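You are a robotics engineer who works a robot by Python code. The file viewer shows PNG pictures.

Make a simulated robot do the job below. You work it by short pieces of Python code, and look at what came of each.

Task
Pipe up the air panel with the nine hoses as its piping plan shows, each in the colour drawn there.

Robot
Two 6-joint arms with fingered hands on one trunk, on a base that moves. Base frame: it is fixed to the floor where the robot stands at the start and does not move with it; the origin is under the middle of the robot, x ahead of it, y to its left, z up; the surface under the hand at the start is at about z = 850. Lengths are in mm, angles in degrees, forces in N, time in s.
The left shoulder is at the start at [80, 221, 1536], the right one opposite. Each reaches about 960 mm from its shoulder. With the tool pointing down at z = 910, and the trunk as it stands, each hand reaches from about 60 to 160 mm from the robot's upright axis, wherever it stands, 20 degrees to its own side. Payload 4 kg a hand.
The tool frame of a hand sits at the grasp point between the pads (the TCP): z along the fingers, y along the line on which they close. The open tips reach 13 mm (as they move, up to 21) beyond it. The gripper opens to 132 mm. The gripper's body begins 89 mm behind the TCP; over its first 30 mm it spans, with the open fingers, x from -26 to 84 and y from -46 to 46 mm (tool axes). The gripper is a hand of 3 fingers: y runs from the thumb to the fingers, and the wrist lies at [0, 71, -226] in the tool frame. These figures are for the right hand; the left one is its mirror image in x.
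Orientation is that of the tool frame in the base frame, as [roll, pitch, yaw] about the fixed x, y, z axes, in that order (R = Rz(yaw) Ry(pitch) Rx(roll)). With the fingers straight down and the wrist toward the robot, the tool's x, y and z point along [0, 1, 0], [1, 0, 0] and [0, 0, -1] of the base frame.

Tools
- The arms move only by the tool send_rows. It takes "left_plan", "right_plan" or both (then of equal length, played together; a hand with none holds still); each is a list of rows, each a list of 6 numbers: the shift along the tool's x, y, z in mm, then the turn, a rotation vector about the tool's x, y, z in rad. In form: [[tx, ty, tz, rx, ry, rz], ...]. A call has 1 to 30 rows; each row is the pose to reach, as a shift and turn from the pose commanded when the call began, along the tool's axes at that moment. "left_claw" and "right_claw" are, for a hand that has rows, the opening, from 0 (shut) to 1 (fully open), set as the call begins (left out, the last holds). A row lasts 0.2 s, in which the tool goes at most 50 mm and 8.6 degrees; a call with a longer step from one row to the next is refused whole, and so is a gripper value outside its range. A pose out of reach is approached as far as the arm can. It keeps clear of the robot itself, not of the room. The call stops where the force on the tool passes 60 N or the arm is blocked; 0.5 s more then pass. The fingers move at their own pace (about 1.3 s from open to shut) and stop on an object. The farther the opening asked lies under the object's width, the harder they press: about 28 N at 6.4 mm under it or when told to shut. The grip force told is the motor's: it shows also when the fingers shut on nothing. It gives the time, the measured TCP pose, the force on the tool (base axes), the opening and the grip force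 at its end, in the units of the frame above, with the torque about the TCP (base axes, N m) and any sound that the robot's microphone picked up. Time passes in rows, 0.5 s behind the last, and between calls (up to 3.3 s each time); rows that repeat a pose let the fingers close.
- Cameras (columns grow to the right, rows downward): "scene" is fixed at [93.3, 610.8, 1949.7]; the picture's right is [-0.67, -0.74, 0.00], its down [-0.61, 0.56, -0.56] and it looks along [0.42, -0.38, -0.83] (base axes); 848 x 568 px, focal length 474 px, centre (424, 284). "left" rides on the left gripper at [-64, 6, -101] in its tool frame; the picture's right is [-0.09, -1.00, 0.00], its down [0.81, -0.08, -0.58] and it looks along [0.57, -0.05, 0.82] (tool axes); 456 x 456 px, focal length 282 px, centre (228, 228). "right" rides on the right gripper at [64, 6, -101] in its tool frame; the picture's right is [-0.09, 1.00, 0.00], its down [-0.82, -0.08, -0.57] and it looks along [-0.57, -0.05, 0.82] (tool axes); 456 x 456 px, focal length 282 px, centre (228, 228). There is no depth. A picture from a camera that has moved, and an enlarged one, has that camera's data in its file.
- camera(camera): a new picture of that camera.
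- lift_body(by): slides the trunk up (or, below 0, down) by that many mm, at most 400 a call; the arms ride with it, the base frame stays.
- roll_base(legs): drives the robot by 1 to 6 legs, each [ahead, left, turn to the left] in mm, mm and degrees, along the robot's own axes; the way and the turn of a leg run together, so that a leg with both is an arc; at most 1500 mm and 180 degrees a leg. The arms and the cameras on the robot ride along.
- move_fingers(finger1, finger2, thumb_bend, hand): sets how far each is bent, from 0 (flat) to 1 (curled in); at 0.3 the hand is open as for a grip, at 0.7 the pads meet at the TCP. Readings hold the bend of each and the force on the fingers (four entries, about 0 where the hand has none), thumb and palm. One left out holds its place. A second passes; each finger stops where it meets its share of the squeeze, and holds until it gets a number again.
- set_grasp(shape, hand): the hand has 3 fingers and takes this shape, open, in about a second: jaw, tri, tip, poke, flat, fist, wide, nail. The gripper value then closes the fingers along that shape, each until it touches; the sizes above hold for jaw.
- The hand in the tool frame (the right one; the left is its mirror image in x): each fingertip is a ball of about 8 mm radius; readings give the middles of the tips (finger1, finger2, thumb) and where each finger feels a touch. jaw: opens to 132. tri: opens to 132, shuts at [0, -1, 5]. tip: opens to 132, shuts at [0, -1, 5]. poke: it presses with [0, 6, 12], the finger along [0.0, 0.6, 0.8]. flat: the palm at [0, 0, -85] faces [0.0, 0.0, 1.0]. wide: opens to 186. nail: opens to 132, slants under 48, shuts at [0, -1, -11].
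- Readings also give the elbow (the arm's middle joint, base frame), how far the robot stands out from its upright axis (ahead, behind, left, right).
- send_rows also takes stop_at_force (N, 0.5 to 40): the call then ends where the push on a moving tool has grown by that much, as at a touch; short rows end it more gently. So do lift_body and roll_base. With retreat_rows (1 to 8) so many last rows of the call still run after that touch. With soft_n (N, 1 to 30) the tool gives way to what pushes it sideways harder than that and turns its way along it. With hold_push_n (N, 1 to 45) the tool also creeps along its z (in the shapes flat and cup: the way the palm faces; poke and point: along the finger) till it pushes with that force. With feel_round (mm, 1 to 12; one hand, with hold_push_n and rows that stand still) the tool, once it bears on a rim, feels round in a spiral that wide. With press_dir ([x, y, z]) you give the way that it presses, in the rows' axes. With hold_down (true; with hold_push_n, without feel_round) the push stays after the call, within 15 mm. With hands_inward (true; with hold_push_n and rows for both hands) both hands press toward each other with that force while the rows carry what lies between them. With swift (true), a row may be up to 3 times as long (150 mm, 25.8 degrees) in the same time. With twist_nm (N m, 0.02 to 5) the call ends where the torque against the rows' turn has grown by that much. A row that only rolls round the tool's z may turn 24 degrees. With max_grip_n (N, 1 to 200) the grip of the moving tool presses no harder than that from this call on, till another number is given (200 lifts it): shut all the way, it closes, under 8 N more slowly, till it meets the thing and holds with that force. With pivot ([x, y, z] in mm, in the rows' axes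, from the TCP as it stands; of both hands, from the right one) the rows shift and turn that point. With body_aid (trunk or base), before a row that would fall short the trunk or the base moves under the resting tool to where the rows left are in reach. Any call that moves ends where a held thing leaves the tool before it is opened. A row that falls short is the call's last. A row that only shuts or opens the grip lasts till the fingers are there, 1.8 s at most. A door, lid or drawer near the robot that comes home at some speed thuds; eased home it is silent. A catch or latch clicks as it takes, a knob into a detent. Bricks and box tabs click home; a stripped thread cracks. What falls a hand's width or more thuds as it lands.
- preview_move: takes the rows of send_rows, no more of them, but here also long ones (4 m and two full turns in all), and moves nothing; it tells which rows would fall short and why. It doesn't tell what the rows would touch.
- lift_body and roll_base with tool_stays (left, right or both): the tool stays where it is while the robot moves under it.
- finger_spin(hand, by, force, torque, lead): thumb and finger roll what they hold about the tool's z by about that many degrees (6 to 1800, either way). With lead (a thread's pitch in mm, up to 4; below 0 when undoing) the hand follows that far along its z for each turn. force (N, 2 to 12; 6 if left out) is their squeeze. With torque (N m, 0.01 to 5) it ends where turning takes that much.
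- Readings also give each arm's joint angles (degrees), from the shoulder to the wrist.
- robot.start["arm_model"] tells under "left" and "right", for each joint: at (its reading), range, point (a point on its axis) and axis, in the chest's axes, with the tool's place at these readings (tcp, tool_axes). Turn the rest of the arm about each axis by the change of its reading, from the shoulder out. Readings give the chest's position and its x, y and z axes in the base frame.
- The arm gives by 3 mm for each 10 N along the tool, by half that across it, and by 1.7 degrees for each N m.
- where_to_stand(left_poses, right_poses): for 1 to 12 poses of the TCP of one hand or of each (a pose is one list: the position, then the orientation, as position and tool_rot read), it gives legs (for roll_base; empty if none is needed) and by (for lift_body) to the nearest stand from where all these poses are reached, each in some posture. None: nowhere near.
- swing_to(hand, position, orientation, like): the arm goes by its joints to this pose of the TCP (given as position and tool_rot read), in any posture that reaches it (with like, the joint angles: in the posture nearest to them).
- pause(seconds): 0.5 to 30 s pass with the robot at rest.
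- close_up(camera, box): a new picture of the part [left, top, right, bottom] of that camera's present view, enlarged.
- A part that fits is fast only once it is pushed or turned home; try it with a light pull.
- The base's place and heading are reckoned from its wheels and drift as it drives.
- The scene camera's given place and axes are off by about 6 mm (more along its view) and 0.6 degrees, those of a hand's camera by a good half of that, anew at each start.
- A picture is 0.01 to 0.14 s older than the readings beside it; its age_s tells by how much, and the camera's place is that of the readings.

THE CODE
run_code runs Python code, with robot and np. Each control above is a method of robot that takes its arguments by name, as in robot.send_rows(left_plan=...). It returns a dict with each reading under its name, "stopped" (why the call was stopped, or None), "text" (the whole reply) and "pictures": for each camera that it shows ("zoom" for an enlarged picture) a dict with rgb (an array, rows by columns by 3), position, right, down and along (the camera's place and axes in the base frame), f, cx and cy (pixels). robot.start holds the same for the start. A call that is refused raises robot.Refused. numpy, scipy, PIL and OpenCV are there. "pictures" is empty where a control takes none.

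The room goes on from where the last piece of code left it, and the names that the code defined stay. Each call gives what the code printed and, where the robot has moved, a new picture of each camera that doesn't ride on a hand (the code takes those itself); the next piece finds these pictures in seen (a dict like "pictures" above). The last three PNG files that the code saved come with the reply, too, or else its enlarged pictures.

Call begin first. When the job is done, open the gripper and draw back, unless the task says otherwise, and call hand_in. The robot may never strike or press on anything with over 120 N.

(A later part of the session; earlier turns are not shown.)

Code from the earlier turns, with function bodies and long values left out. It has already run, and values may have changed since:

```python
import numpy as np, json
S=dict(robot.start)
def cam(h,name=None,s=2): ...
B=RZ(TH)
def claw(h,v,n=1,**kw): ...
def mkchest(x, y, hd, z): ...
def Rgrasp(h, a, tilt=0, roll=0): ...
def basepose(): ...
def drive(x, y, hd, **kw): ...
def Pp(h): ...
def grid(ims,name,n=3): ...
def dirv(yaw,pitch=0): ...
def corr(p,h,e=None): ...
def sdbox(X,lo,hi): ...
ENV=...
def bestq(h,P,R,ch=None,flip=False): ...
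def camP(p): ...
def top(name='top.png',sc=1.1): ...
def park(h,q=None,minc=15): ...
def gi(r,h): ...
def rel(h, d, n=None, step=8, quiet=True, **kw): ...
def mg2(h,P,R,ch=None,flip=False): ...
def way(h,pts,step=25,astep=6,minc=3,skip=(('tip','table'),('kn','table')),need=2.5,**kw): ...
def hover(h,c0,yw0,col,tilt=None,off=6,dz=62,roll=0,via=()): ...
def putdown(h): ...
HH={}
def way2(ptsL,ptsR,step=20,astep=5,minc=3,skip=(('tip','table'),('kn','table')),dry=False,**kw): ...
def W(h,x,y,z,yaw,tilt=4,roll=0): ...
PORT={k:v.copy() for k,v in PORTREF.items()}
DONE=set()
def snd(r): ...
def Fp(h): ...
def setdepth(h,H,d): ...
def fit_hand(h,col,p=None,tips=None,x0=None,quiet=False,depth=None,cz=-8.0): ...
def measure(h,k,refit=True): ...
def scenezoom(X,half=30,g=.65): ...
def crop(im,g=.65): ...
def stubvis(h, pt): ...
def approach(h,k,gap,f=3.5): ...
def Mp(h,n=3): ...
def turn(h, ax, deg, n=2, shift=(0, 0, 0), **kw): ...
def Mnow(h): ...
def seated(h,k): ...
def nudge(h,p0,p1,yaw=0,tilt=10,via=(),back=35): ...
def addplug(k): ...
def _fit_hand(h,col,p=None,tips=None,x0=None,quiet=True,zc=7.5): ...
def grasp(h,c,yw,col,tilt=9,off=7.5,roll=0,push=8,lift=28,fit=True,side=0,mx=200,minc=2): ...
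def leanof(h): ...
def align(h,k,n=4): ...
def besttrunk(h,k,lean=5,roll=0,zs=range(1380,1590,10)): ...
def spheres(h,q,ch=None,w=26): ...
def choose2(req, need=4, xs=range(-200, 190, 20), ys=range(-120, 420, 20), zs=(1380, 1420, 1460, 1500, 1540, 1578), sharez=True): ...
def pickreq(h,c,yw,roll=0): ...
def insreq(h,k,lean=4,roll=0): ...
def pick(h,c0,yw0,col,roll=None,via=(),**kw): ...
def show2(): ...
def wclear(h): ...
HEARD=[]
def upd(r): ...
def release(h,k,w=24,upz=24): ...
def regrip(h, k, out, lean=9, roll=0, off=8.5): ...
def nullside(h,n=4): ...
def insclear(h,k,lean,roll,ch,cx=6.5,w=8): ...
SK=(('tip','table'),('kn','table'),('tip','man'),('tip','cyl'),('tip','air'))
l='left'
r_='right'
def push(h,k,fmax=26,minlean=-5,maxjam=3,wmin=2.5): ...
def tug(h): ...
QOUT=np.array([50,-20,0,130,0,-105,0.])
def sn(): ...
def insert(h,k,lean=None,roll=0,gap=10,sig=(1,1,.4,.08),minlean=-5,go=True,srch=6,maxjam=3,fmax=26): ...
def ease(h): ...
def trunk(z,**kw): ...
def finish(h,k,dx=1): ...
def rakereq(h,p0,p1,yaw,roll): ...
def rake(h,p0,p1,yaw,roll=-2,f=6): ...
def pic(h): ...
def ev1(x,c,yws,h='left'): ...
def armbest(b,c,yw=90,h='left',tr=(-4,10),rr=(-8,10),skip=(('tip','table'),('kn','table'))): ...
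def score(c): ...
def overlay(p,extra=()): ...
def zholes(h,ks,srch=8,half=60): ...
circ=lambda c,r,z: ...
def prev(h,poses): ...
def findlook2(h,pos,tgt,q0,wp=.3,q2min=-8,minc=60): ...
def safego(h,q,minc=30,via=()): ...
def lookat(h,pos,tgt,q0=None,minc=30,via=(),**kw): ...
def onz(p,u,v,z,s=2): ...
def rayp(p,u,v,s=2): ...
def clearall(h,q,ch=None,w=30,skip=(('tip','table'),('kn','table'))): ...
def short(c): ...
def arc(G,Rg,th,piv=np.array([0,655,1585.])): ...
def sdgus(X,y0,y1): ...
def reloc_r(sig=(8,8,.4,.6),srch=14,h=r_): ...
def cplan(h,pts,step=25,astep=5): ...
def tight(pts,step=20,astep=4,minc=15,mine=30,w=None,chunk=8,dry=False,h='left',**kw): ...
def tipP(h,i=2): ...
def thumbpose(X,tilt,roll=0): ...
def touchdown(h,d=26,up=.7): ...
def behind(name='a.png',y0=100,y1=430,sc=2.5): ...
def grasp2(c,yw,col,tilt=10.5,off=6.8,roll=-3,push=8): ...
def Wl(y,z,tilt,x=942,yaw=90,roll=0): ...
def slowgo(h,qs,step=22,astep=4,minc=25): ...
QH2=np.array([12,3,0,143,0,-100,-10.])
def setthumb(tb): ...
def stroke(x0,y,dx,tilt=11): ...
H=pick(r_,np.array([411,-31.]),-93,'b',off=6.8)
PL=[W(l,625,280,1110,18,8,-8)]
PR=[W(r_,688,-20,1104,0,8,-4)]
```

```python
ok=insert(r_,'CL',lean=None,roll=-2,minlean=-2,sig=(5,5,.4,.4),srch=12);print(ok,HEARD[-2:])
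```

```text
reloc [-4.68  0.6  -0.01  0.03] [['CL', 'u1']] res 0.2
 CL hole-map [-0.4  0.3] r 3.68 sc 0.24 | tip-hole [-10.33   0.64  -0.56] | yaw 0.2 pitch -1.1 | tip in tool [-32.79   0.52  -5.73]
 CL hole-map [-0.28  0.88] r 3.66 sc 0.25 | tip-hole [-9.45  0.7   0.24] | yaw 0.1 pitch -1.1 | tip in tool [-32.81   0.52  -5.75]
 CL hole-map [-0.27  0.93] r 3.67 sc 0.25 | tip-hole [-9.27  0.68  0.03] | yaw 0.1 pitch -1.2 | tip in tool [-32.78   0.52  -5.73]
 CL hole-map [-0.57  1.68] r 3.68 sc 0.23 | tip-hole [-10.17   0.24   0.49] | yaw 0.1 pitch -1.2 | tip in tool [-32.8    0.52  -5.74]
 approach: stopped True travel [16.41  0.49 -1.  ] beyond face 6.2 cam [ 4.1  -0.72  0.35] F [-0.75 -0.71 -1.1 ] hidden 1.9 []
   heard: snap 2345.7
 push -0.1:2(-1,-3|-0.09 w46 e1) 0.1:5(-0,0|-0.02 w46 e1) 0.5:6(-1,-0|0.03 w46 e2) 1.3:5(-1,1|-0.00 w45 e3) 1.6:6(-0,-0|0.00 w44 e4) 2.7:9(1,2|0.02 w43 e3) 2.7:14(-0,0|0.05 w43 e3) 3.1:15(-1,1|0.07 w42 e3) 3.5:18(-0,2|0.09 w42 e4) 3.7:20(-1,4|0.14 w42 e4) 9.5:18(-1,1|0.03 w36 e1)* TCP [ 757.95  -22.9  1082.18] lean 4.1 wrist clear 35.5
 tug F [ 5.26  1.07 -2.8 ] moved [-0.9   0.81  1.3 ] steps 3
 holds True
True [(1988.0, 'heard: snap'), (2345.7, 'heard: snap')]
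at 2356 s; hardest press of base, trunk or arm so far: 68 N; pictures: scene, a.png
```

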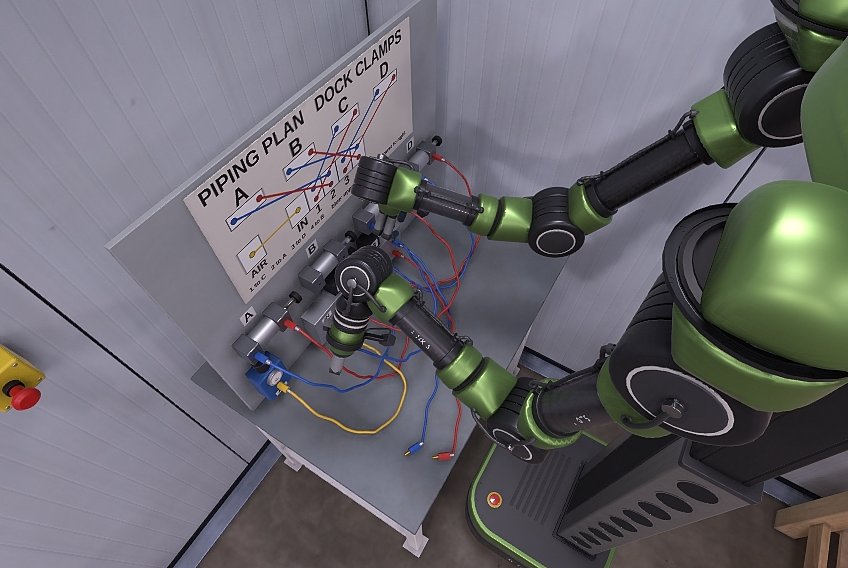

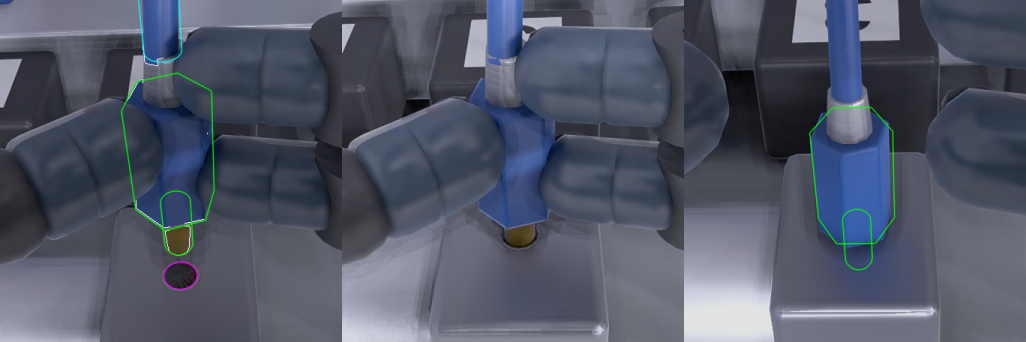

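```python
way(r_,[W(r_,670,-25,1190,0,15)],quiet=True,skip=SK);park(r_,QH2)
ch=mkchest(*basepose(),1480)
for ro in(-3,-6,-9):
    R=Rgrasp(l,dirv(0),7,ro);P=PORT['u1']-[13,0,0]-B.T@R@np.array([5.5,1,-8]);q=bestq(l,P,R,ch)
    for w in(8,24):
        L,N=spheres(l,q,ch,w);print(ro,w,[(k,round(float((sdbox(L[:,:3],*ENV[k])-L[:,3]).min()),1)) for k in('pIN','pu2','pCL','cyl')],end=' ')
    print(mg2(l,P,R,ch))
way(l,[W(l,685,135,1085,4,9,-6)],quiet=True,skip=SK)
trunk(1485);print(Pp(l));way(l,[W(l,700,118,965,0,9,-6)],quiet=True,skip=SK,stop_at_force=6);gi(S,l)
ok=insert(l,'u1',lean=7.5,roll=-6,minlean=7,sig=(2,2,.4,.15),srch=8,maxjam=1,fmax=26);print(ok,HEARD[-2:])
```

```text
-3 8 [('pIN', 42.9), ('pu2', 16.0), ('pCL', 45.5), ('cyl', 2.4)] -3 24 [('pIN', 37.2), ('pu2', 8.0), ('pCL', 45.5), ('cyl', 2.4)] 10.836591465426977
-6 8 [('pIN', 41.0), ('pu2', 16.2), ('pCL', 55.3), ('cyl', 2.4)] -6 24 [('pIN', 35.0), ('pu2', 8.3), ('pCL', 55.3), ('cyl', 2.4)] 12.081355814533836
-9 8 [('pIN', 39.2), ('pu2', 16.6), ('pCL', 65.1), ('cyl', 2.4)] -9 24 [('pIN', 32.9), ('pu2', 8.7), ('pCL', 65.1), ('cyl', 2.4)] 13.15873517474401
[684.23 135.78 985.88]
  w 5.8 g 27.7 [[-11.9, 9.9, -10.4], [12.3, 11.0, -10.4], [1.3, -9.5, -15.5]] [10.1, 14.3, 0.0, 0.0, 22.9, 0.0] [[-9.4, 4.4, -5.3], [9.9, 7.3, -6.1], [1.6, -5.2, -7.7]]
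reloc [ 3.02 -0.46  0.11 -0.01] [['u1']] res 0.3
 u1 hole-map [-0.59 -0.47] r 3.78 sc 0.21 | tip-hole [-9.33 -0.86 -0.69] | yaw -0.0 pitch 4.4 | tip in tool [32.32  0.68 -7.03]
 u1 hole-map [-0.69 -0.54] r 3.77 sc 0.22 | tip-hole [-8.84 -0.65 -0.35] | yaw -0.0 pitch 4.4 | tip in tool [32.32  0.67 -7.03]
 u1 hole-map [-0.52 -1.01] r 3.79 sc 0.22 | tip-hole [-8.57  0.4  -0.4 ] | yaw -0.0 pitch 4.4 | tip in tool [32.32  0.69 -7.03]
 approach: stopped True travel [9.45 0.38 0.  ] beyond face 0.9 cam [-1.4   0.01 -0.02] F [-2.25  0.18  0.6 ] hidden -0.6 []
 missed; tip moved by [ 0.26 -0.01 -0.18]
 u1 hole-map [-0.56 -1.48] r 3.82 sc 0.22 | tip-hole [-11.18   0.68   0.26] | yaw 0.7 pitch 5.8 | tip in tool [32.83  0.77 -7.01]
 u1 hole-map [-1.2  -1.29] r 3.79 sc 0.23 | tip-hole [-9.1  -0.05 -0.12] | yaw 0.8 pitch 5.8 | tip in tool [32.85  0.77 -7.02]
 approach: stopped True travel [11.08 -0.76  1.3 ] beyond face 2.0 cam [-0.28 -0.92  0.87] F [1.2  2.14 1.5 ] hidden -0.6 []
 missed; tip moved by [-0.85  0.03  0.59]
 u1 hole-map [ 0.47 -0.41] r 3.77 sc 0.23 | tip-hole [-8.97 -0.13  0.12] | yaw 0.8 pitch 6.2 | tip in tool [32.22  0.8  -7.81]
 u1 hole-map [ 0.43 -0.42] r 3.75 sc 0.23 | tip-hole [-9.19 -0.12  0.53] | yaw 1.0 pitch 6.3 | tip in tool [32.24  0.8  -7.83]
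 approach: stopped True travel [12.82 -0.58  1.1 ] beyond face 3.6 cam [-0.27 -0.36  1.45] F [-1.47  0.99  1.5 ] hidden 0.6 []
 push 0.2:4(-1,2|-0.05 w14 e1) 0.5:8(2,1|0.02 w14 e0) 0.6:10(0,1|0.04 w14 e1) 1.0:13(1,2|0.01 w13 e1) 0.1:13(0,0|-0.00 w14 e3) 1.0:15(0,2|0.10 w13 e3) 1.3:16(0,1|0.09 w12 e4) 3.0:21(-1,1|0.11 w10 e2) 3.2:24(-0,2|0.17 w10 e2) 3.2:27(-1,3|0.18 w10 e2) JAM M 0.06 0.00 3.2:19(1,0|0.10 w10 e2) 3.3:17(0,1|0.08 w10 e2) 3.3:18(-0,1|0.12 w10 e3) 2.5:23(1,-2|0.08 w10 e4) 2.6:25(-1,0|0.12 w10 e4) 2.7:30(-1,4|0.21 w10 e4) TCP [748.91 115.22 943.16] lean 6.7 wrist clear 9.8
False [(1988.0, 'heard: snap'), (2345.7, 'heard: snap')]
at 2401 s; hardest press of base, trunk or arm so far: 68 N; pictures: scene, a.png
```

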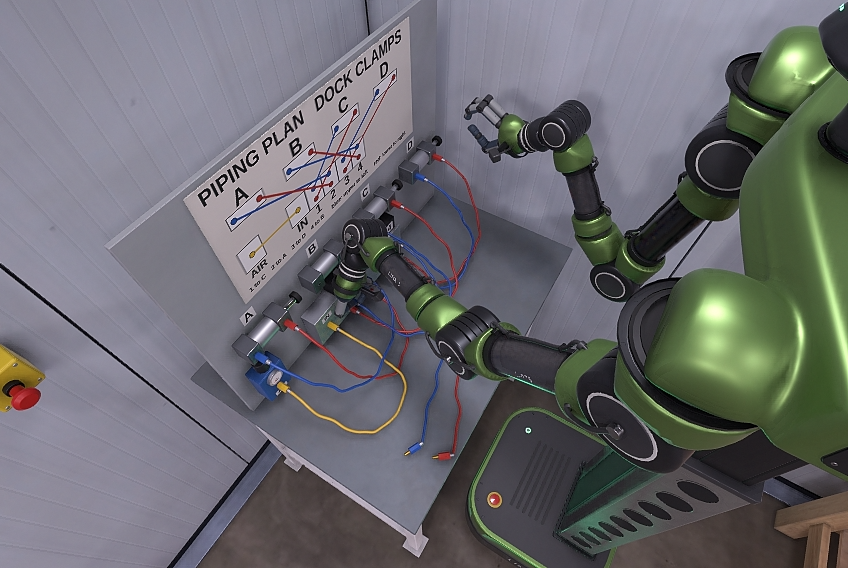

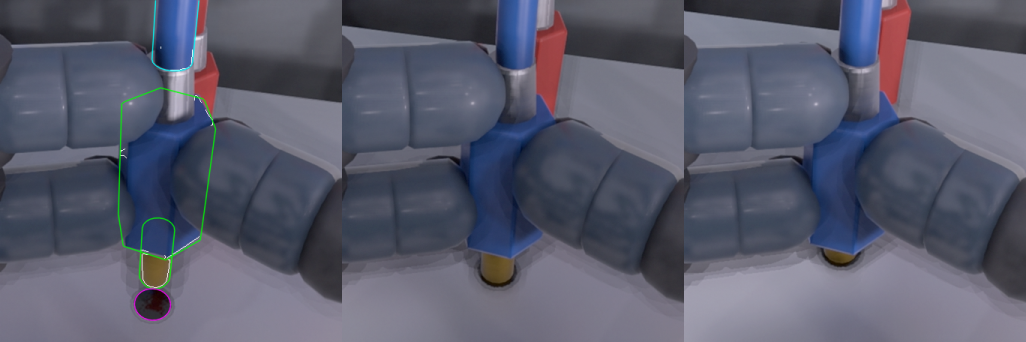

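```python
r=turn(l,[0,1,0],1.3);print(leanof(l),wclear(l),Fp(l))
ok=push(l,'u1',minlean=5,maxjam=1,fmax=27)
if ok:print(tug(l))
else:ease(l)
gi(S,l);grid([pic(l)],'a.png',1)
```

```text
5.739154657441886 7.1 [-2.65 -0.42 -2.8 ]
 push 0.1:6(1,-2|0.03 w7 e0) 0.2:9(1,0|0.12 w7 e0) 0.3:14(-1,1|0.07 w7 e-0) 0.3:17(0,1|0.09 w7 e0) 0.4:21(0,1|0.12 w6 e-0) 0.9:24(1,1|0.12 w6 e-0) 1.1:30(2,1|0.17 w5 e-1) JAM M 0.05 0.00 1.0:19(-1,0|0.12 w6 e-1) 1.0:17(-0,-1|0.06 w5 e0) 1.2:22(1,-1|0.16 w5 e-1) 1.3:25(0,0|0.14 w5 e-0) 1.5:27(-0,0|0.17 w5 e0) TCP [750.12 115.05 944.46] lean 5.4 wrist clear 4.8
  w 5.5 g 27.7 [[-11.7, 9.7, -11.1], [12.3, 11.0, -10.4], [1.3, -9.5, -15.5]] [16.8, 14.4, 0.1, 0.0, 26.9, 0.0] [[-8.8, 6.0, -5.3], [12.8, 6.6, -6.2], [2.6, -4.8, -8.3]]
at 2413 s; hardest press of base, trunk or arm so far: 68 N; pictures: scene, a.png
```

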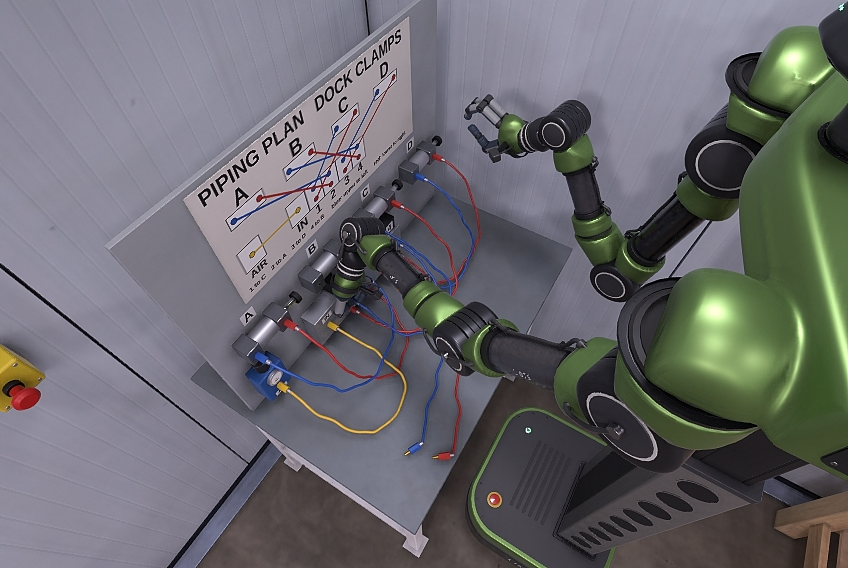

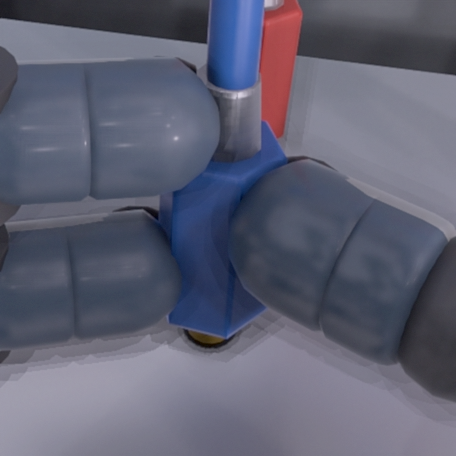

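```python
nullside(l);release(l,'u1');DONE.discard('u1');im1=seated(l,'u1')
way(l,[W(l,695,125,1005,0,9,-6)],quiet=True,skip=SK)
im2=regrip(l,'u1',4,lean=9,roll=-6)
grid([im1,im2],'a.png',2)
```

```text
F [-1.24  0.39 -1.3 ]
TCP [747.68 113.59 959.46] [748.09 114.95 961.36] [747.91 115.85 958.94] 14.5
at 2430 s; hardest press of base, trunk or arm so far: 68 N; pictures: scene, a.png
```

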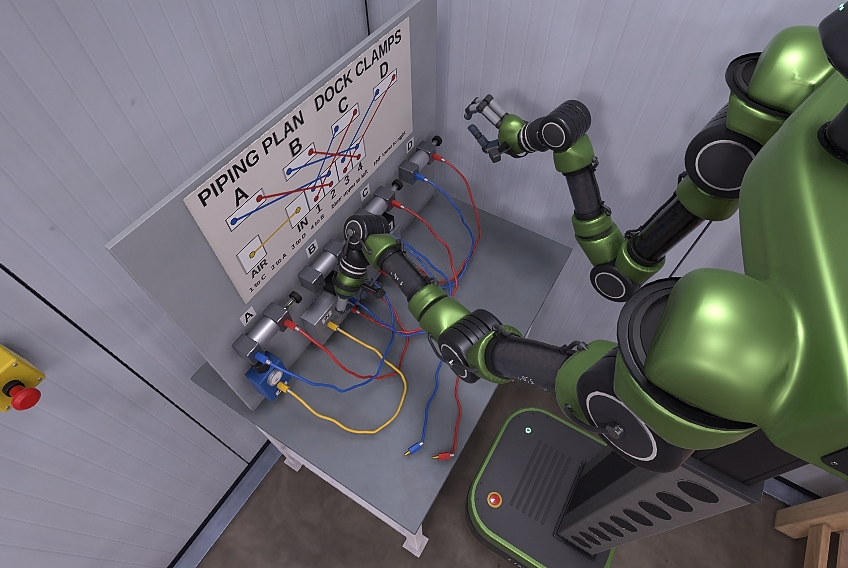

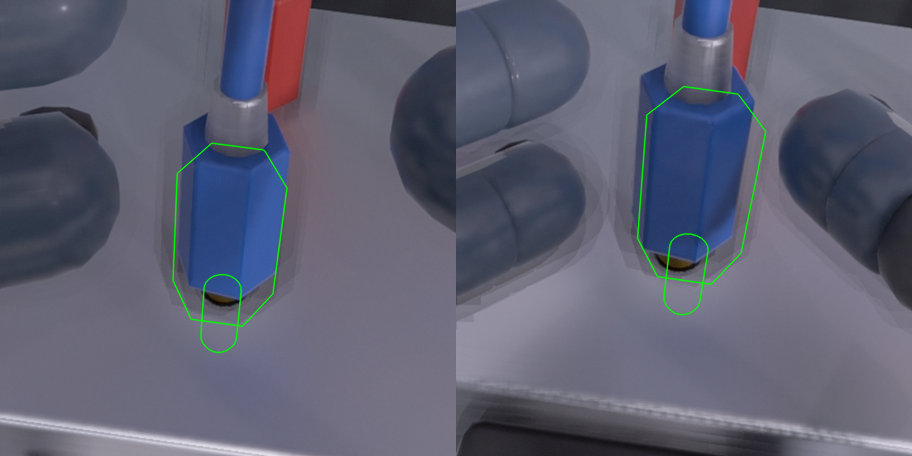

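```python
rel(l,[-.5,1.2,-2.5],2);print(Pp(l));print(finish(l,'u1',dx=0))
```

```text
[748.79 115.15 957.26]
  w 12.4 g 28.5 [[-12.2, 12.2, 4.3], [11.8, 14.6, 5.8], [-0.4, -10.3, 1.4]] [12.1, 12.3, 0.1, 0.1, 25.6, 0.0] [[-7.7, 8.6, 4.4], [10.3, 7.3, 4.8], [-0.5, -5.6, 1.1]]
F [-1.97  0.41 -0.1 ]
   heard: snap 2453.2
 push -0.6:4(-1,1|0.04 w15 e1) -0.4:8(-1,-0|-0.01 w14 e1) 0.5:13(-3,0|-0.02 w13 e-0) 0.6:13(-1,0|-0.02 w13 e1) 0.9:15(-0,0|0.00 w12 e2) 0.8:20(-0,1|0.03 w12 e1) 1.4:25(1,2|0.01 w11 e0) 2.1:26(1,1|-0.08 w10 e1) 2.4:30(1,2|-0.03 w10 e0) JAM M -0.08 -0.15 2.2:22(1,2|0.02 w13 e-0) 2.3:23(1,3|0.13 w13 e-1) 2.3:24(1,2|0.04 w13 e0) 2.6:26(1,1|-0.01 w12 e1) 4.1:30(-1,1|-0.01 w10 e-1) JAM M -0.04 -0.13 2.7:22(-1,2|0.10 w15 e0) 2.8:22(-1,4|0.14 w14 e0) 2.9:25(-1,0|0.05 w14 e0) 3.1:26(-0,2|0.07 w14 e1) 3.2:29(-0,2|0.05 w14 e1) JAM M -0.00 -0.09 3.2:22(-0,2|0.06 w13 e0) 3.3:23(-0,2|0.06 w13 e-0) 2.2:23(1,2|0.04 w14 e3) 2.4:26(-1,2|0.02 w14 e3) 5.7:23(-1,1|0.07 w11 e2)* TCP [754.11 118.09 955.66] lean 10.2 wrist clear 10.6
 tug F [ 5.83  1.2  -0.2 ] moved [ 0.33 -0.63 -0.3 ] steps 4
True
at 2465 s; hardest press of base, trunk or arm so far: 68 N; pictures: scene, a.png
```

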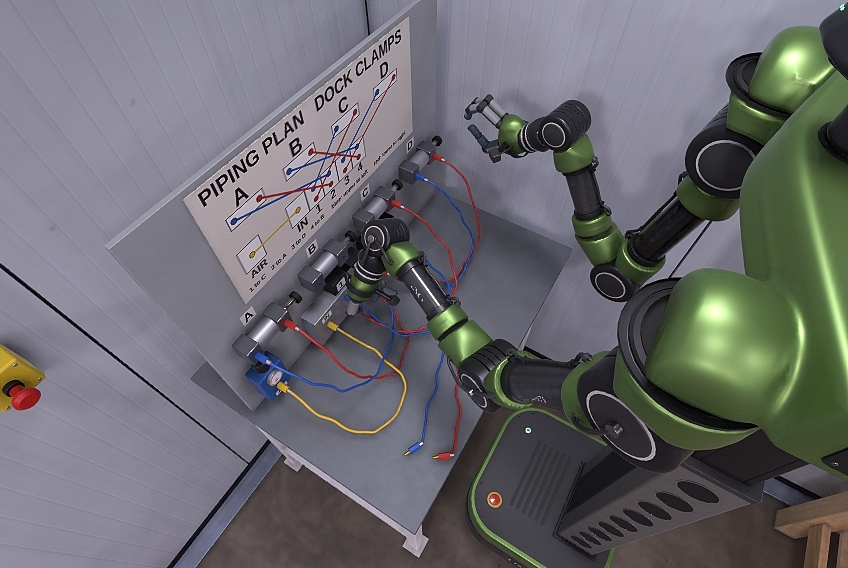

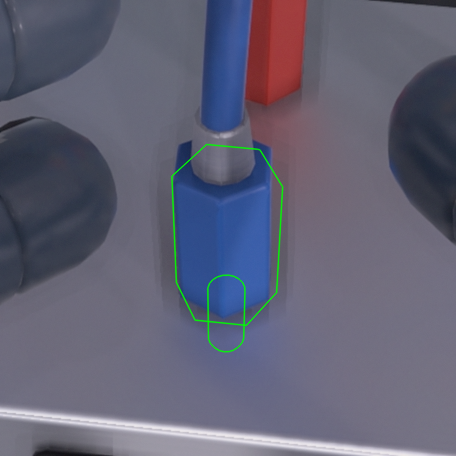

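```python
way(l,[W(l,690,125,1040,0,10,-4)],quiet=True,skip=SK);trunk(1585)
way(l,[W(l,590,260,1200,10,15,0)],quiet=True,skip=SK);park(l,QOUT)
upd(robot.set_grasp(shape='nail',hand=l));claw(l,26/132,3)
print(choose2([pickreq(l,[383,300,857],45,-3),pickreq(l,[448,317,857],68,-3),insreq(l,'BR',4,0),insreq(l,'BL',4,0)],need=4))
z=top(sc=1.2)
```

```text
(np.float64(4.2), 79, 63, [1578, 1578, 1578, 1578])
at 2478 s; hardest press of base, trunk or arm so far: 68 N; pictures: scene, top.png
```

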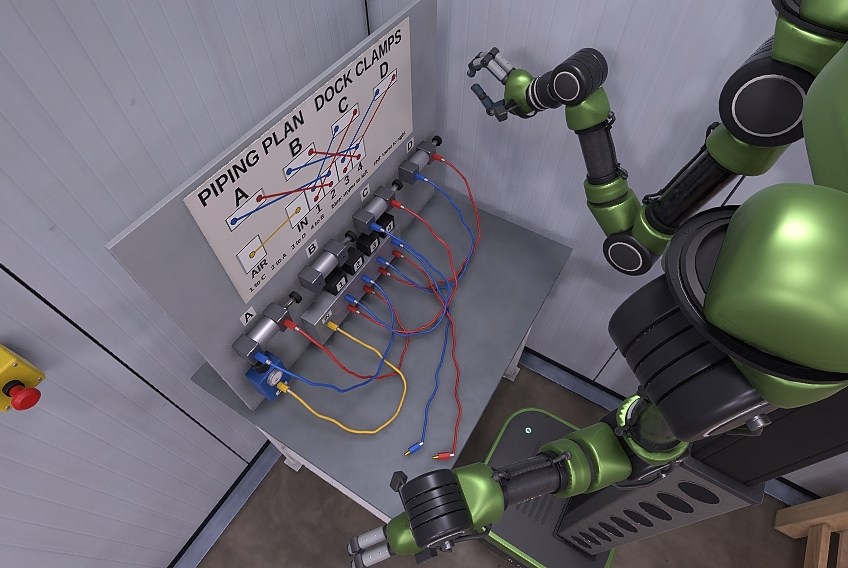

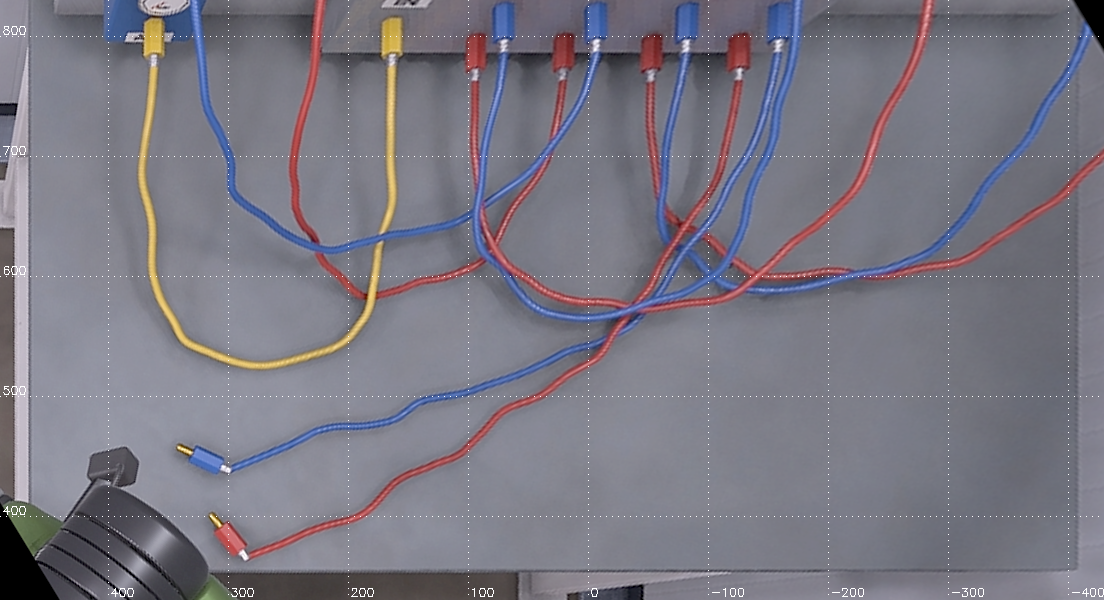

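```python
c,yw,im=hover(l,np.array([383,300,857.]),45,'r',roll=-3)
grid([im,cam(l)['rgb']],'a.png',2)
```

```text
plug [378.91 298.26 856.99] 39.5 {'n': 242, 'rms': 0.14, 'spin': -1, 'pitch': -1.2}
at 2482 s; hardest press of base, trunk or arm so far: 68 N; pictures: scene, a.png
```

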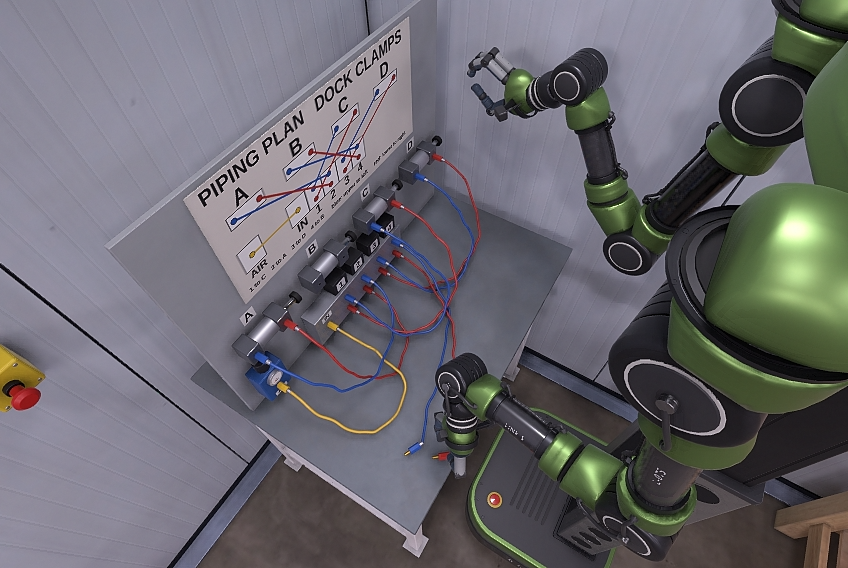

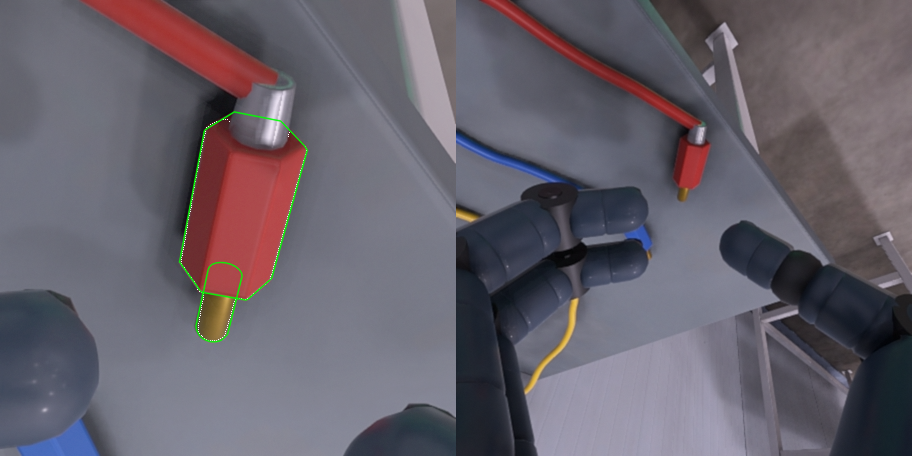

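```python
H=grasp(l,c,yw,'r',tilt=8,off=2.5,roll=-3,fit=False)
print(Pp(l));im1=pic(l)
if S['left_grasp_force']>15 and S['left_grip_width']>3.5:
    print(mg2(l,*pickreq(l,[412,275,857],100,-3)[0][1:],mkchest(*basepose(),1585)),mg2(l,*pickreq(l,[412,275,857],75,-3)[0][1:],mkchest(*basepose(),1585)))
grid([im1,cam(l)['rgb']],'a.png',2)
```

```text
touch [0.55 0.63 2.36] [0.1, 0.1, 0.0, 0.1, 1.9, 0.1] True
  w 8.0 g 5.2 [[-11.7, 12.4, -10.2], [11.8, 13.8, -11.3], [-0.9, -11.7, -11.8]] [1.7, 2.0, 0.0, 0.0, 3.3, 0.1] [[-9.9, 7.3, -8.0], [11.4, 6.6, -5.8], [-0.5, -5.4, -7.8]]
[372.77 298.42 873.46]
at 2492 s; hardest press of base, trunk or arm so far: 68 N; pictures: scene, a.png
```

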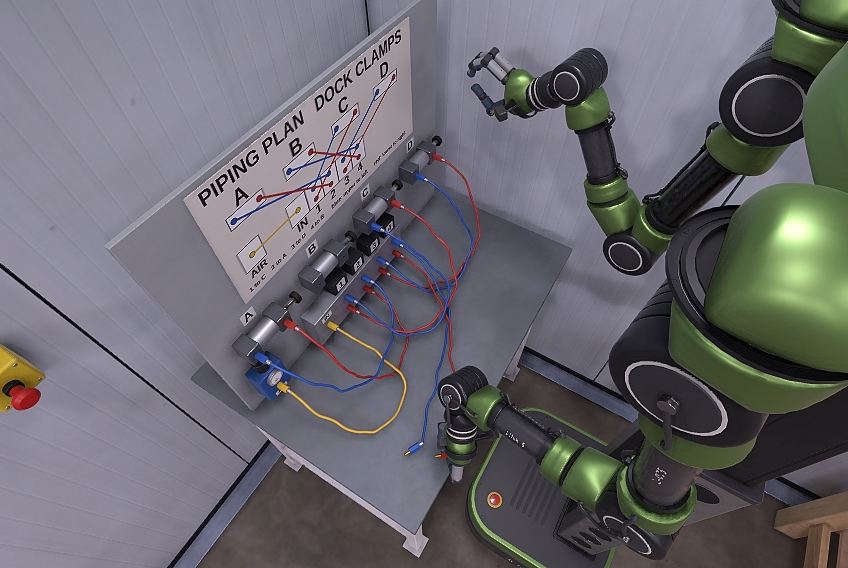

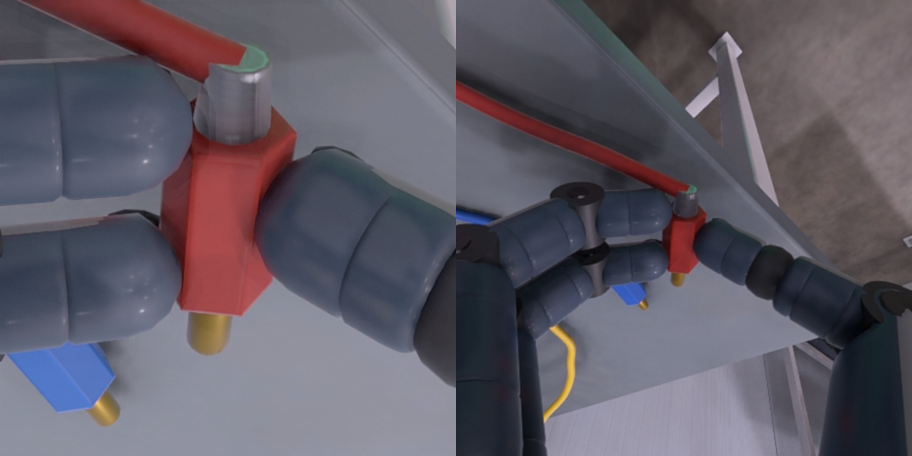

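```python
for yw_ in(70,80,90,100):print(yw_,[round(mg2(l,*pickreq(l,[405,262,857],yw_,-3)[0][1:],mkchest(x,63,0,1585)),1) for x in(79,40,10)])
way(l,[W(l,398,270,868,65,7,-3)],step=8,quiet=True,skip=SK,minc=-3);gi(S,l)
drive(15,63,0,tool_stays='left')
way(l,[W(l,402,265,866,95,7,-3)],step=8,quiet=True,skip=SK,minc=-3);gi(S,l)
putdown(l);grid([cam(l)['rgb']],'a.png',1);print(Pp(l))
```

```text
70 [np.float64(4.9), np.float64(5.3), np.float64(6.0)]
80 [np.float64(3.9), np.float64(4.2), np.float64(5.0)]
90 [np.float64(3.5), np.float64(3.8), np.float64(4.6)]
100 [np.float64(3.9), np.float64(4.2), np.float64(5.0)]
  w 7.9 g 5.1 [[-11.7, 12.4, -10.2], [11.8, 13.8, -11.3], [-0.9, -11.7, -11.8]] [1.8, 1.9, 0.0, 0.0, 3.4, 0.1] [[-10.4, 6.4, -7.0], [10.6, 6.6, -6.2], [-0.1, -5.8, -7.9]]
drive None [13.68 58.27  0.02] [577.0, 290.0, 304.0, 335.0]
  w 8.0 g 16.0 [[-11.8, 11.8, -11.4], [12.3, 11.7, -9.7], [0.0, -11.4, -12.3]] [5.0, 5.7, 0.1, 0.0, 9.6, 0.1] [[-9.6, 6.9, -6.6], [9.9, 7.5, -4.9], [-1.7, -5.7, -9.0]]
[399.49 266.42 911.66]
at 2504 s; hardest press of base, trunk or arm so far: 68 N; pictures: scene, a.png
```

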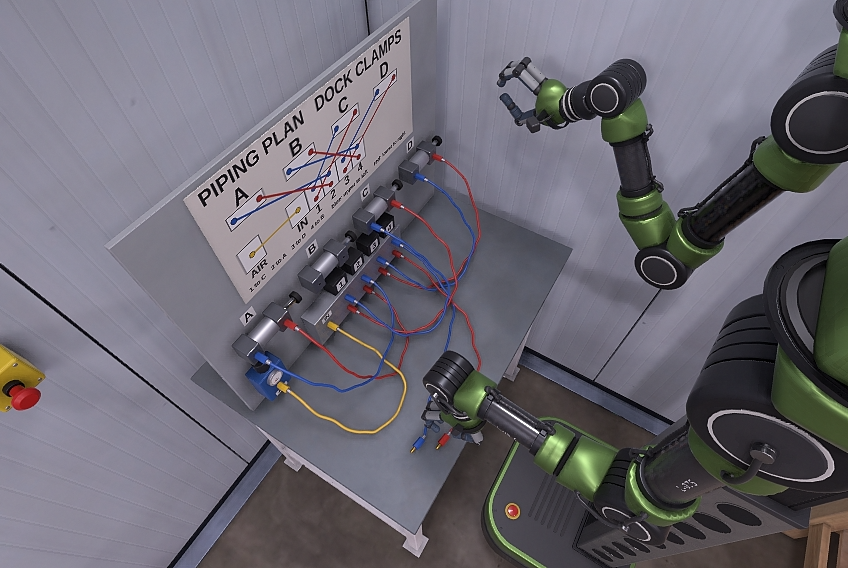

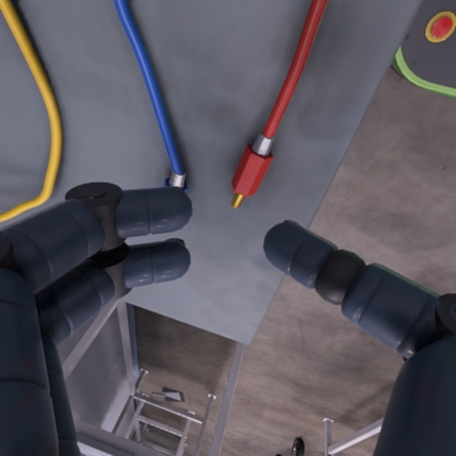

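```python
p=camP(corr(cam(l),l));c0=onz(p,252,171,857,1);cb=onz(p,177,180,857,1);print(c0,cb)
c,yw,im=hover(l,c0,85,'r',roll=-3)
H=grasp(l,c,yw,'r',off=6.8,roll=-3)
if H:HH[l]=H;grid([im,H['im']],'a.png',2)
else:grid([im,cam(l)['rgb']],'a.png',2)
```

```text
[399.61 268.71 857.  ] [443.08 289.6  857.  ]
plug [400.77 269.47 856.99] 81.4 {'n': 235, 'rms': 0.15, 'spin': 3, 'pitch': -0.8}
touch [-0.03 -2.01  0.33] [0.1, 0.0, 0.0, 0.0, 0.5, 0.0] True
  w 6.5 g 28.4 [[-11.5, 11.3, -11.0], [11.9, 12.3, -10.1], [0.1, -9.2, -15.6]] [9.5, 13.8, 0.0, 0.0, 22.8, 0.1] [[-11.0, 6.1, -8.8], [11.6, 8.6, -6.2], [0.3, -3.6, -9.7]]
  in hand left : c [ 8.34  1.52 -8.  ] tip [35.42  0.65 -6.27] yaw 1.8 pitch -3.6 spin -46 rms 0.15 n 233
at 2516 s; hardest press of base, trunk or arm so far: 68 N; pictures: scene, a.png
```

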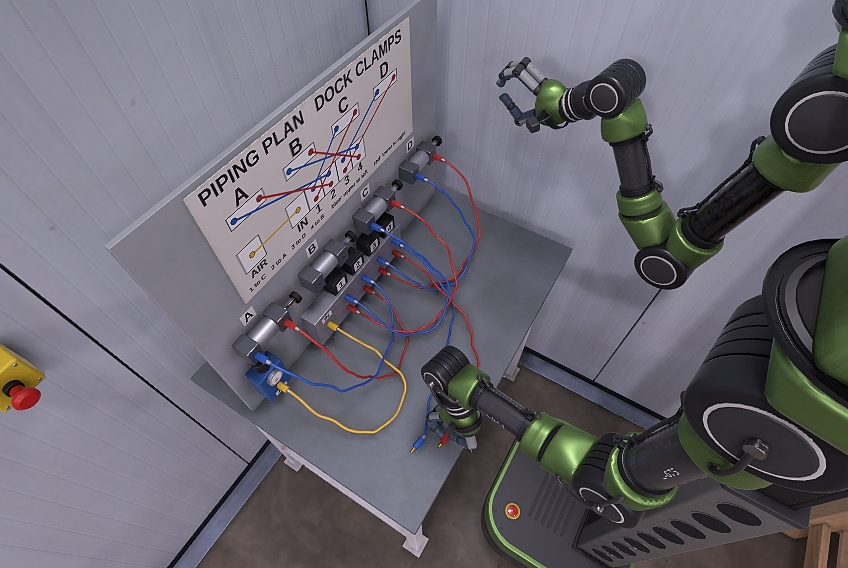

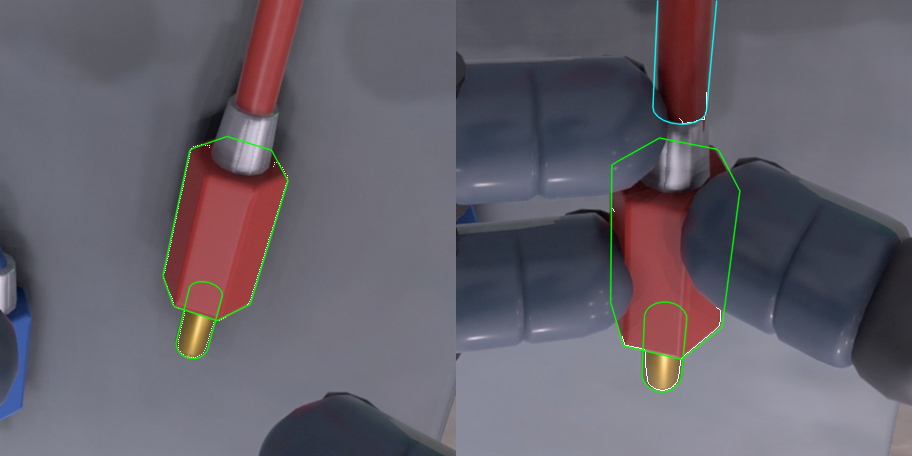

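```python
r=way(l,[W(l,425,250,960,85,7,-3),W(l,470,210,1060,65,8,-2)],step=15,quiet=True,skip=SK);print(Fp(l));gi(S,l)
drive(70,50,0);print(Pp(l),Fp(l),besttrunk(l,'BR',4,0))
r=way(l,[W(l,600,135,1130,25,8,0)],step=15,quiet=True,skip=SK);print(Fp(l))
r=way(l,[W(l,688,93,1104,0,8,0)],step=12,quiet=True,skip=SK);print(Fp(l));gi(S,l)
z=top(sc=1.0);grid([cam(l)['rgb']],'a.png',1)
```

```text
[ 0.33  1.05 -0.3 ]
  w 6.5 g 28.0 [[-11.5, 11.3, -11.0], [11.9, 12.3, -10.1], [0.1, -9.2, -15.6]] [8.7, 14.3, 0.1, 0.0, 22.8, 0.0] [[-11.2, 4.9, -9.2], [11.9, 8.4, -7.4], [1.0, -3.8, -10.1]]
drive None [71.39 53.42  0.22] [573.0, 290.0, 312.0, 334.0]
[ 520.74  199.32 1061.16] [-0.25 -0.13 -0.1 ] (np.float64(5.5), 1580)
[-0.14 -0.79  0.2 ]
[-0.13 -0.07  1.1 ]
  w 6.4 g 28.2 [[-11.8, 10.3, -11.5], [11.9, 12.3, -10.1], [0.1, -9.2, -15.6]] [8.0, 14.7, 0.0, 0.1, 23.1, 0.0] [[-10.7, 4.7, -8.1], [11.0, 7.8, -7.4], [2.2, -5.2, -9.0]]
at 2526 s; hardest press of base, trunk or arm so far: 68 N; pictures: scene, top.png, a.png
```

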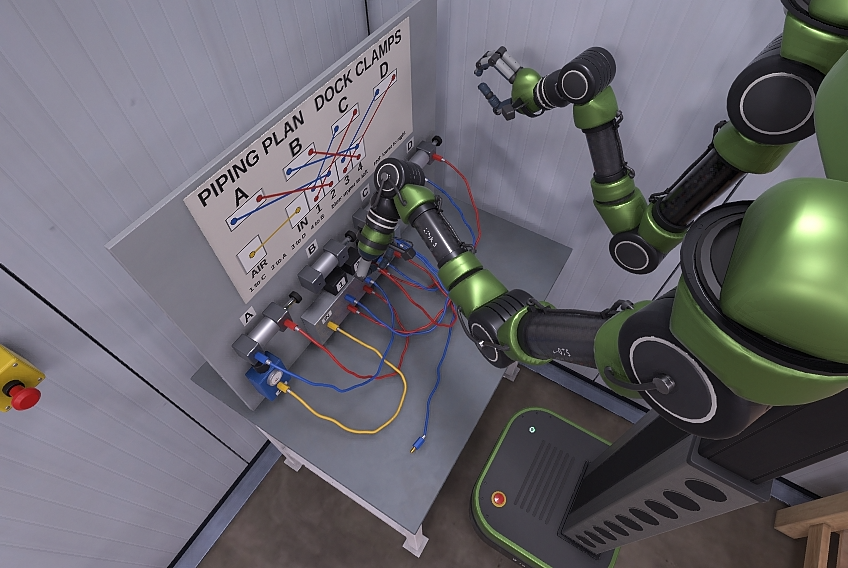

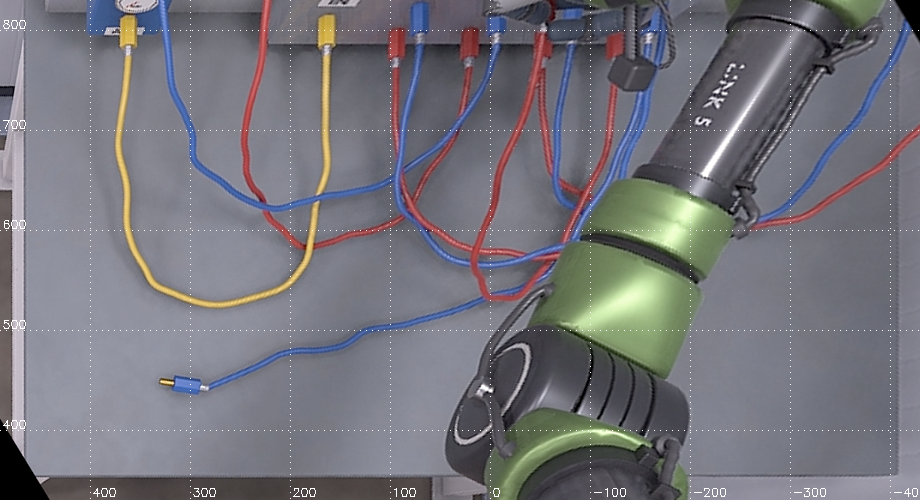

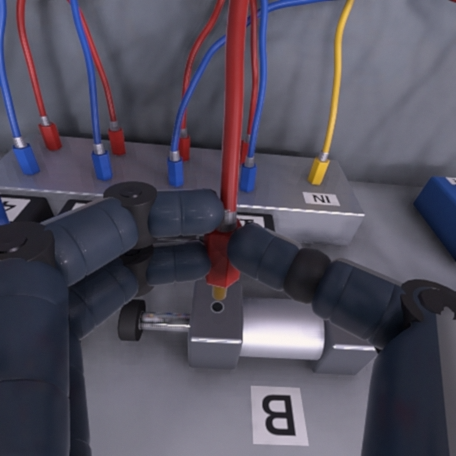

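```python
ok=insert(l,'BR',lean=None,roll=-2,minlean=-2,sig=(5,5,.4,.4),srch=12);print(ok,HEARD[-2:])
```

```text
reloc [ 1.47  1.29 -0.12 -0.01] [['BR']] res 0.0
 BR hole-map [-0.54 -1.62] r 3.82 sc 0.18 | tip-hole [-11.57   0.56   2.29] | yaw 0.1 pitch -0.3 | tip in tool [35.84  1.4  -6.79]
 BR hole-map [ 0.13 -1.68] r 3.80 sc 0.18 | tip-hole [-11.15   0.21  -1.47] | yaw -0.1 pitch -0.5 | tip in tool [35.82  1.42 -6.77]
 BR hole-map [-1.28 -0.75] r 3.80 sc 0.20 | tip-hole [-11.27   1.25   0.6 ] | yaw 0.0 pitch -0.5 | tip in tool [35.79  1.43 -6.75]
 BR hole-map [ 0.13 -0.62] r 3.79 sc 0.20 | tip-hole [-9.59  0.34 -1.64] | yaw -0.0 pitch -0.5 | tip in tool [35.8   1.42 -6.75]
 approach: stopped True travel [11.05 -0.54  1.9 ] beyond face 1.5 cam [-0.66  0.4  -0.92] F [ 0.39 -0.75  1.1 ] hidden -0.2 []
 missed; tip moved by [-0.4  -0.    0.32]
 BR hole-map [-0.28 -1.11] r 3.80 sc 0.21 | tip-hole [-9.85  0.18  0.85] | yaw 0.1 pitch 2.3 | tip in tool [36.18  1.47 -7.62]
 BR hole-map [-0.25 -1.08] r 3.80 sc 0.21 | tip-hole [-7.99  0.13 -0.34] | yaw 0.1 pitch 2.3 | tip in tool [36.18  1.48 -7.62]
 approach: stopped True travel [ 7.38 -0.86 -0.5 ] beyond face -0.6 cam [-1.6  -0.19 -1.19] F [-0.73  0.34  1.  ] hidden -2.4 []
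 missed; tip moved by [ 1.1   0.01 -0.88]
 BR hole-map [-0.89 -0.79] r 3.82 sc 0.17 | tip-hole [-9.58 -0.06 -1.64] | yaw 0.3 pitch 3.0 | tip in tool [37.5   1.3  -6.89]
 BR hole-map [ 0.66 -1.16] r 3.81 sc 0.20 | tip-hole [-9.88 -0.76 -0.16] | yaw 0.3 pitch 3.1 | tip in tool [37.51  1.31 -6.89]
 BR hole-map [-1.05 -1.16] r 3.80 sc 0.19 | tip-hole [-10.02   0.32   0.98] | yaw 0.3 pitch 3.0 | tip in tool [37.52  1.32 -6.9 ]
 BR hole-map [ 0.58 -2.04] r 3.87 sc 0.16 | tip-hole [-11.27   1.17   2.04] | yaw 0.2 pitch 3.0 | tip in tool [37.51  1.32 -6.89]
 approach: stopped True travel [12.89 -1.33 -0.5 ] beyond face 1.6 cam [ 1.79  0.46 -0.05] F [ 0.8  -0.78  1.4 ] hidden 1.1 []
   heard: snap 2559.9
 push -0.1:2(-2,-0|-0.02 w44 e0) 0.2:3(-1,-0|-0.03 w43 e1) 0.6:3(-1,1|-0.02 w42 e2) 1.6:9(1,2|0.01 w41 e1) 3.6:8(0,3|0.04 w39 e1) 3.6:10(-1,1|-0.00 w39 e1) 3.9:13(0,1|0.03 w38 e2) 4.9:15(-0,2|0.06 w38 e1) 4.7:19(1,2|0.09 w37 e1) 4.9:19(1,3|0.10 w36 e3) 6.8:21(-0,1|0.09 w34 e2) 11.0:18(1,1|0.04 w30 e1)* TCP [ 751.71   93.18 1082.08] lean 1.8 wrist clear 29.9
 tug F [ 4.25 -0.5  -2.2 ] moved [-0.28 -0.54  0.3 ] steps 3
 holds True
True [(2453.2, 'heard: snap'), (2559.9, 'heard: snap')]
at 2570 s; hardest press of base, trunk or arm so far: 68 N; pictures: scene, a.png
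```

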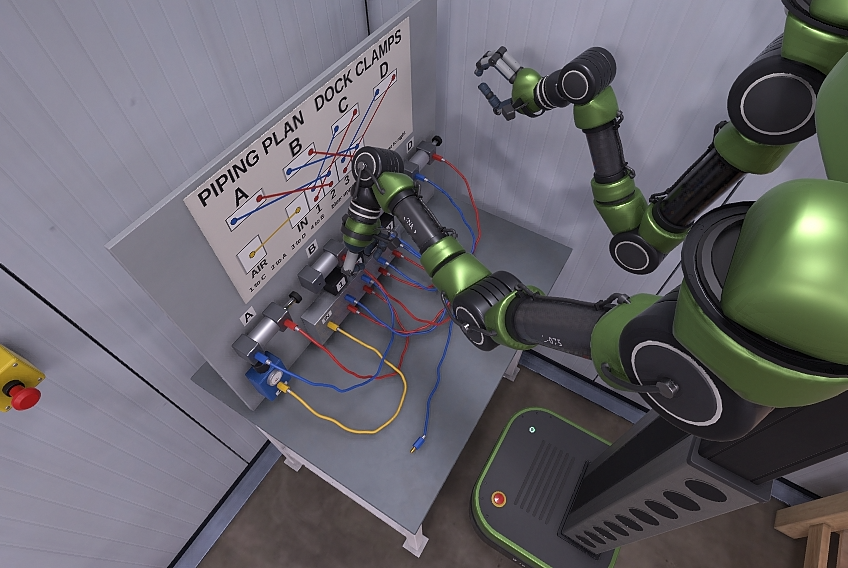

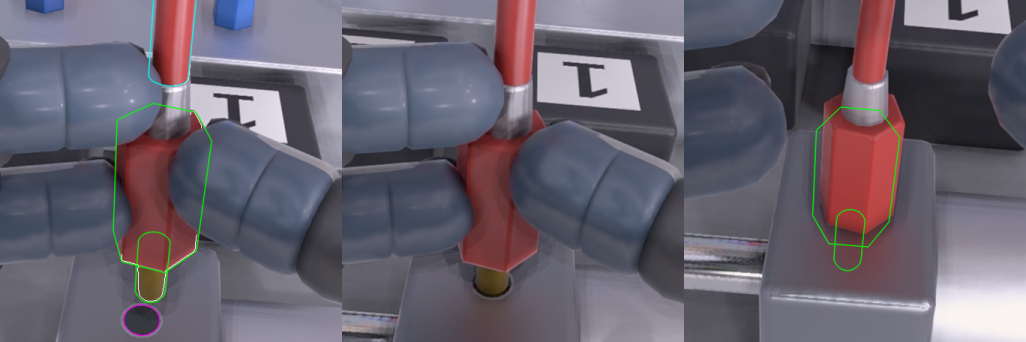

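```python
way(l,[W(l,670,95,1190,0,15),W(l,520,280,1130,50,10,-10)],quiet=True,skip=SK);claw(l,26/132,2)
print(mg2(l,*pickreq(l,[446,303,857],85,-3)[0][1:],mkchest(*basepose(),1585)))
H=pick(l,np.array([446,303.]),85,'b',off=6.5)
grid([H['timg'],H['im']],'a.png',2)
```

```text
4.900240288700587
plug [442.96 305.1  857.  ] 81.3 {'n': 240, 'rms': 0.16, 'spin': 2, 'pitch': -0.4}
touch [-0.85  0.79  1.75] [0.0, 0.1, 0.0, 0.0, 0.5, 0.1] True
  w 8.1 g 27.8 [[-12.8, 12.3, -10.3], [11.6, 12.7, -11.6], [0.1, -8.4, -15.6]] [11.7, 13.3, 0.0, 0.0, 21.6, 0.1] [[-10.5, 6.7, -7.7], [11.0, 7.1, -7.3], [1.4, -4.3, -9.7]]
  in hand left : c [ 5.59  1.4  -8.  ] tip [32.45 -1.56 -5.37] yaw 6.3 pitch -5.6 spin 15 rms 0.16 n 270
at 2587 s; hardest press of base, trunk or arm so far: 68 N; pictures: scene, a.png
```

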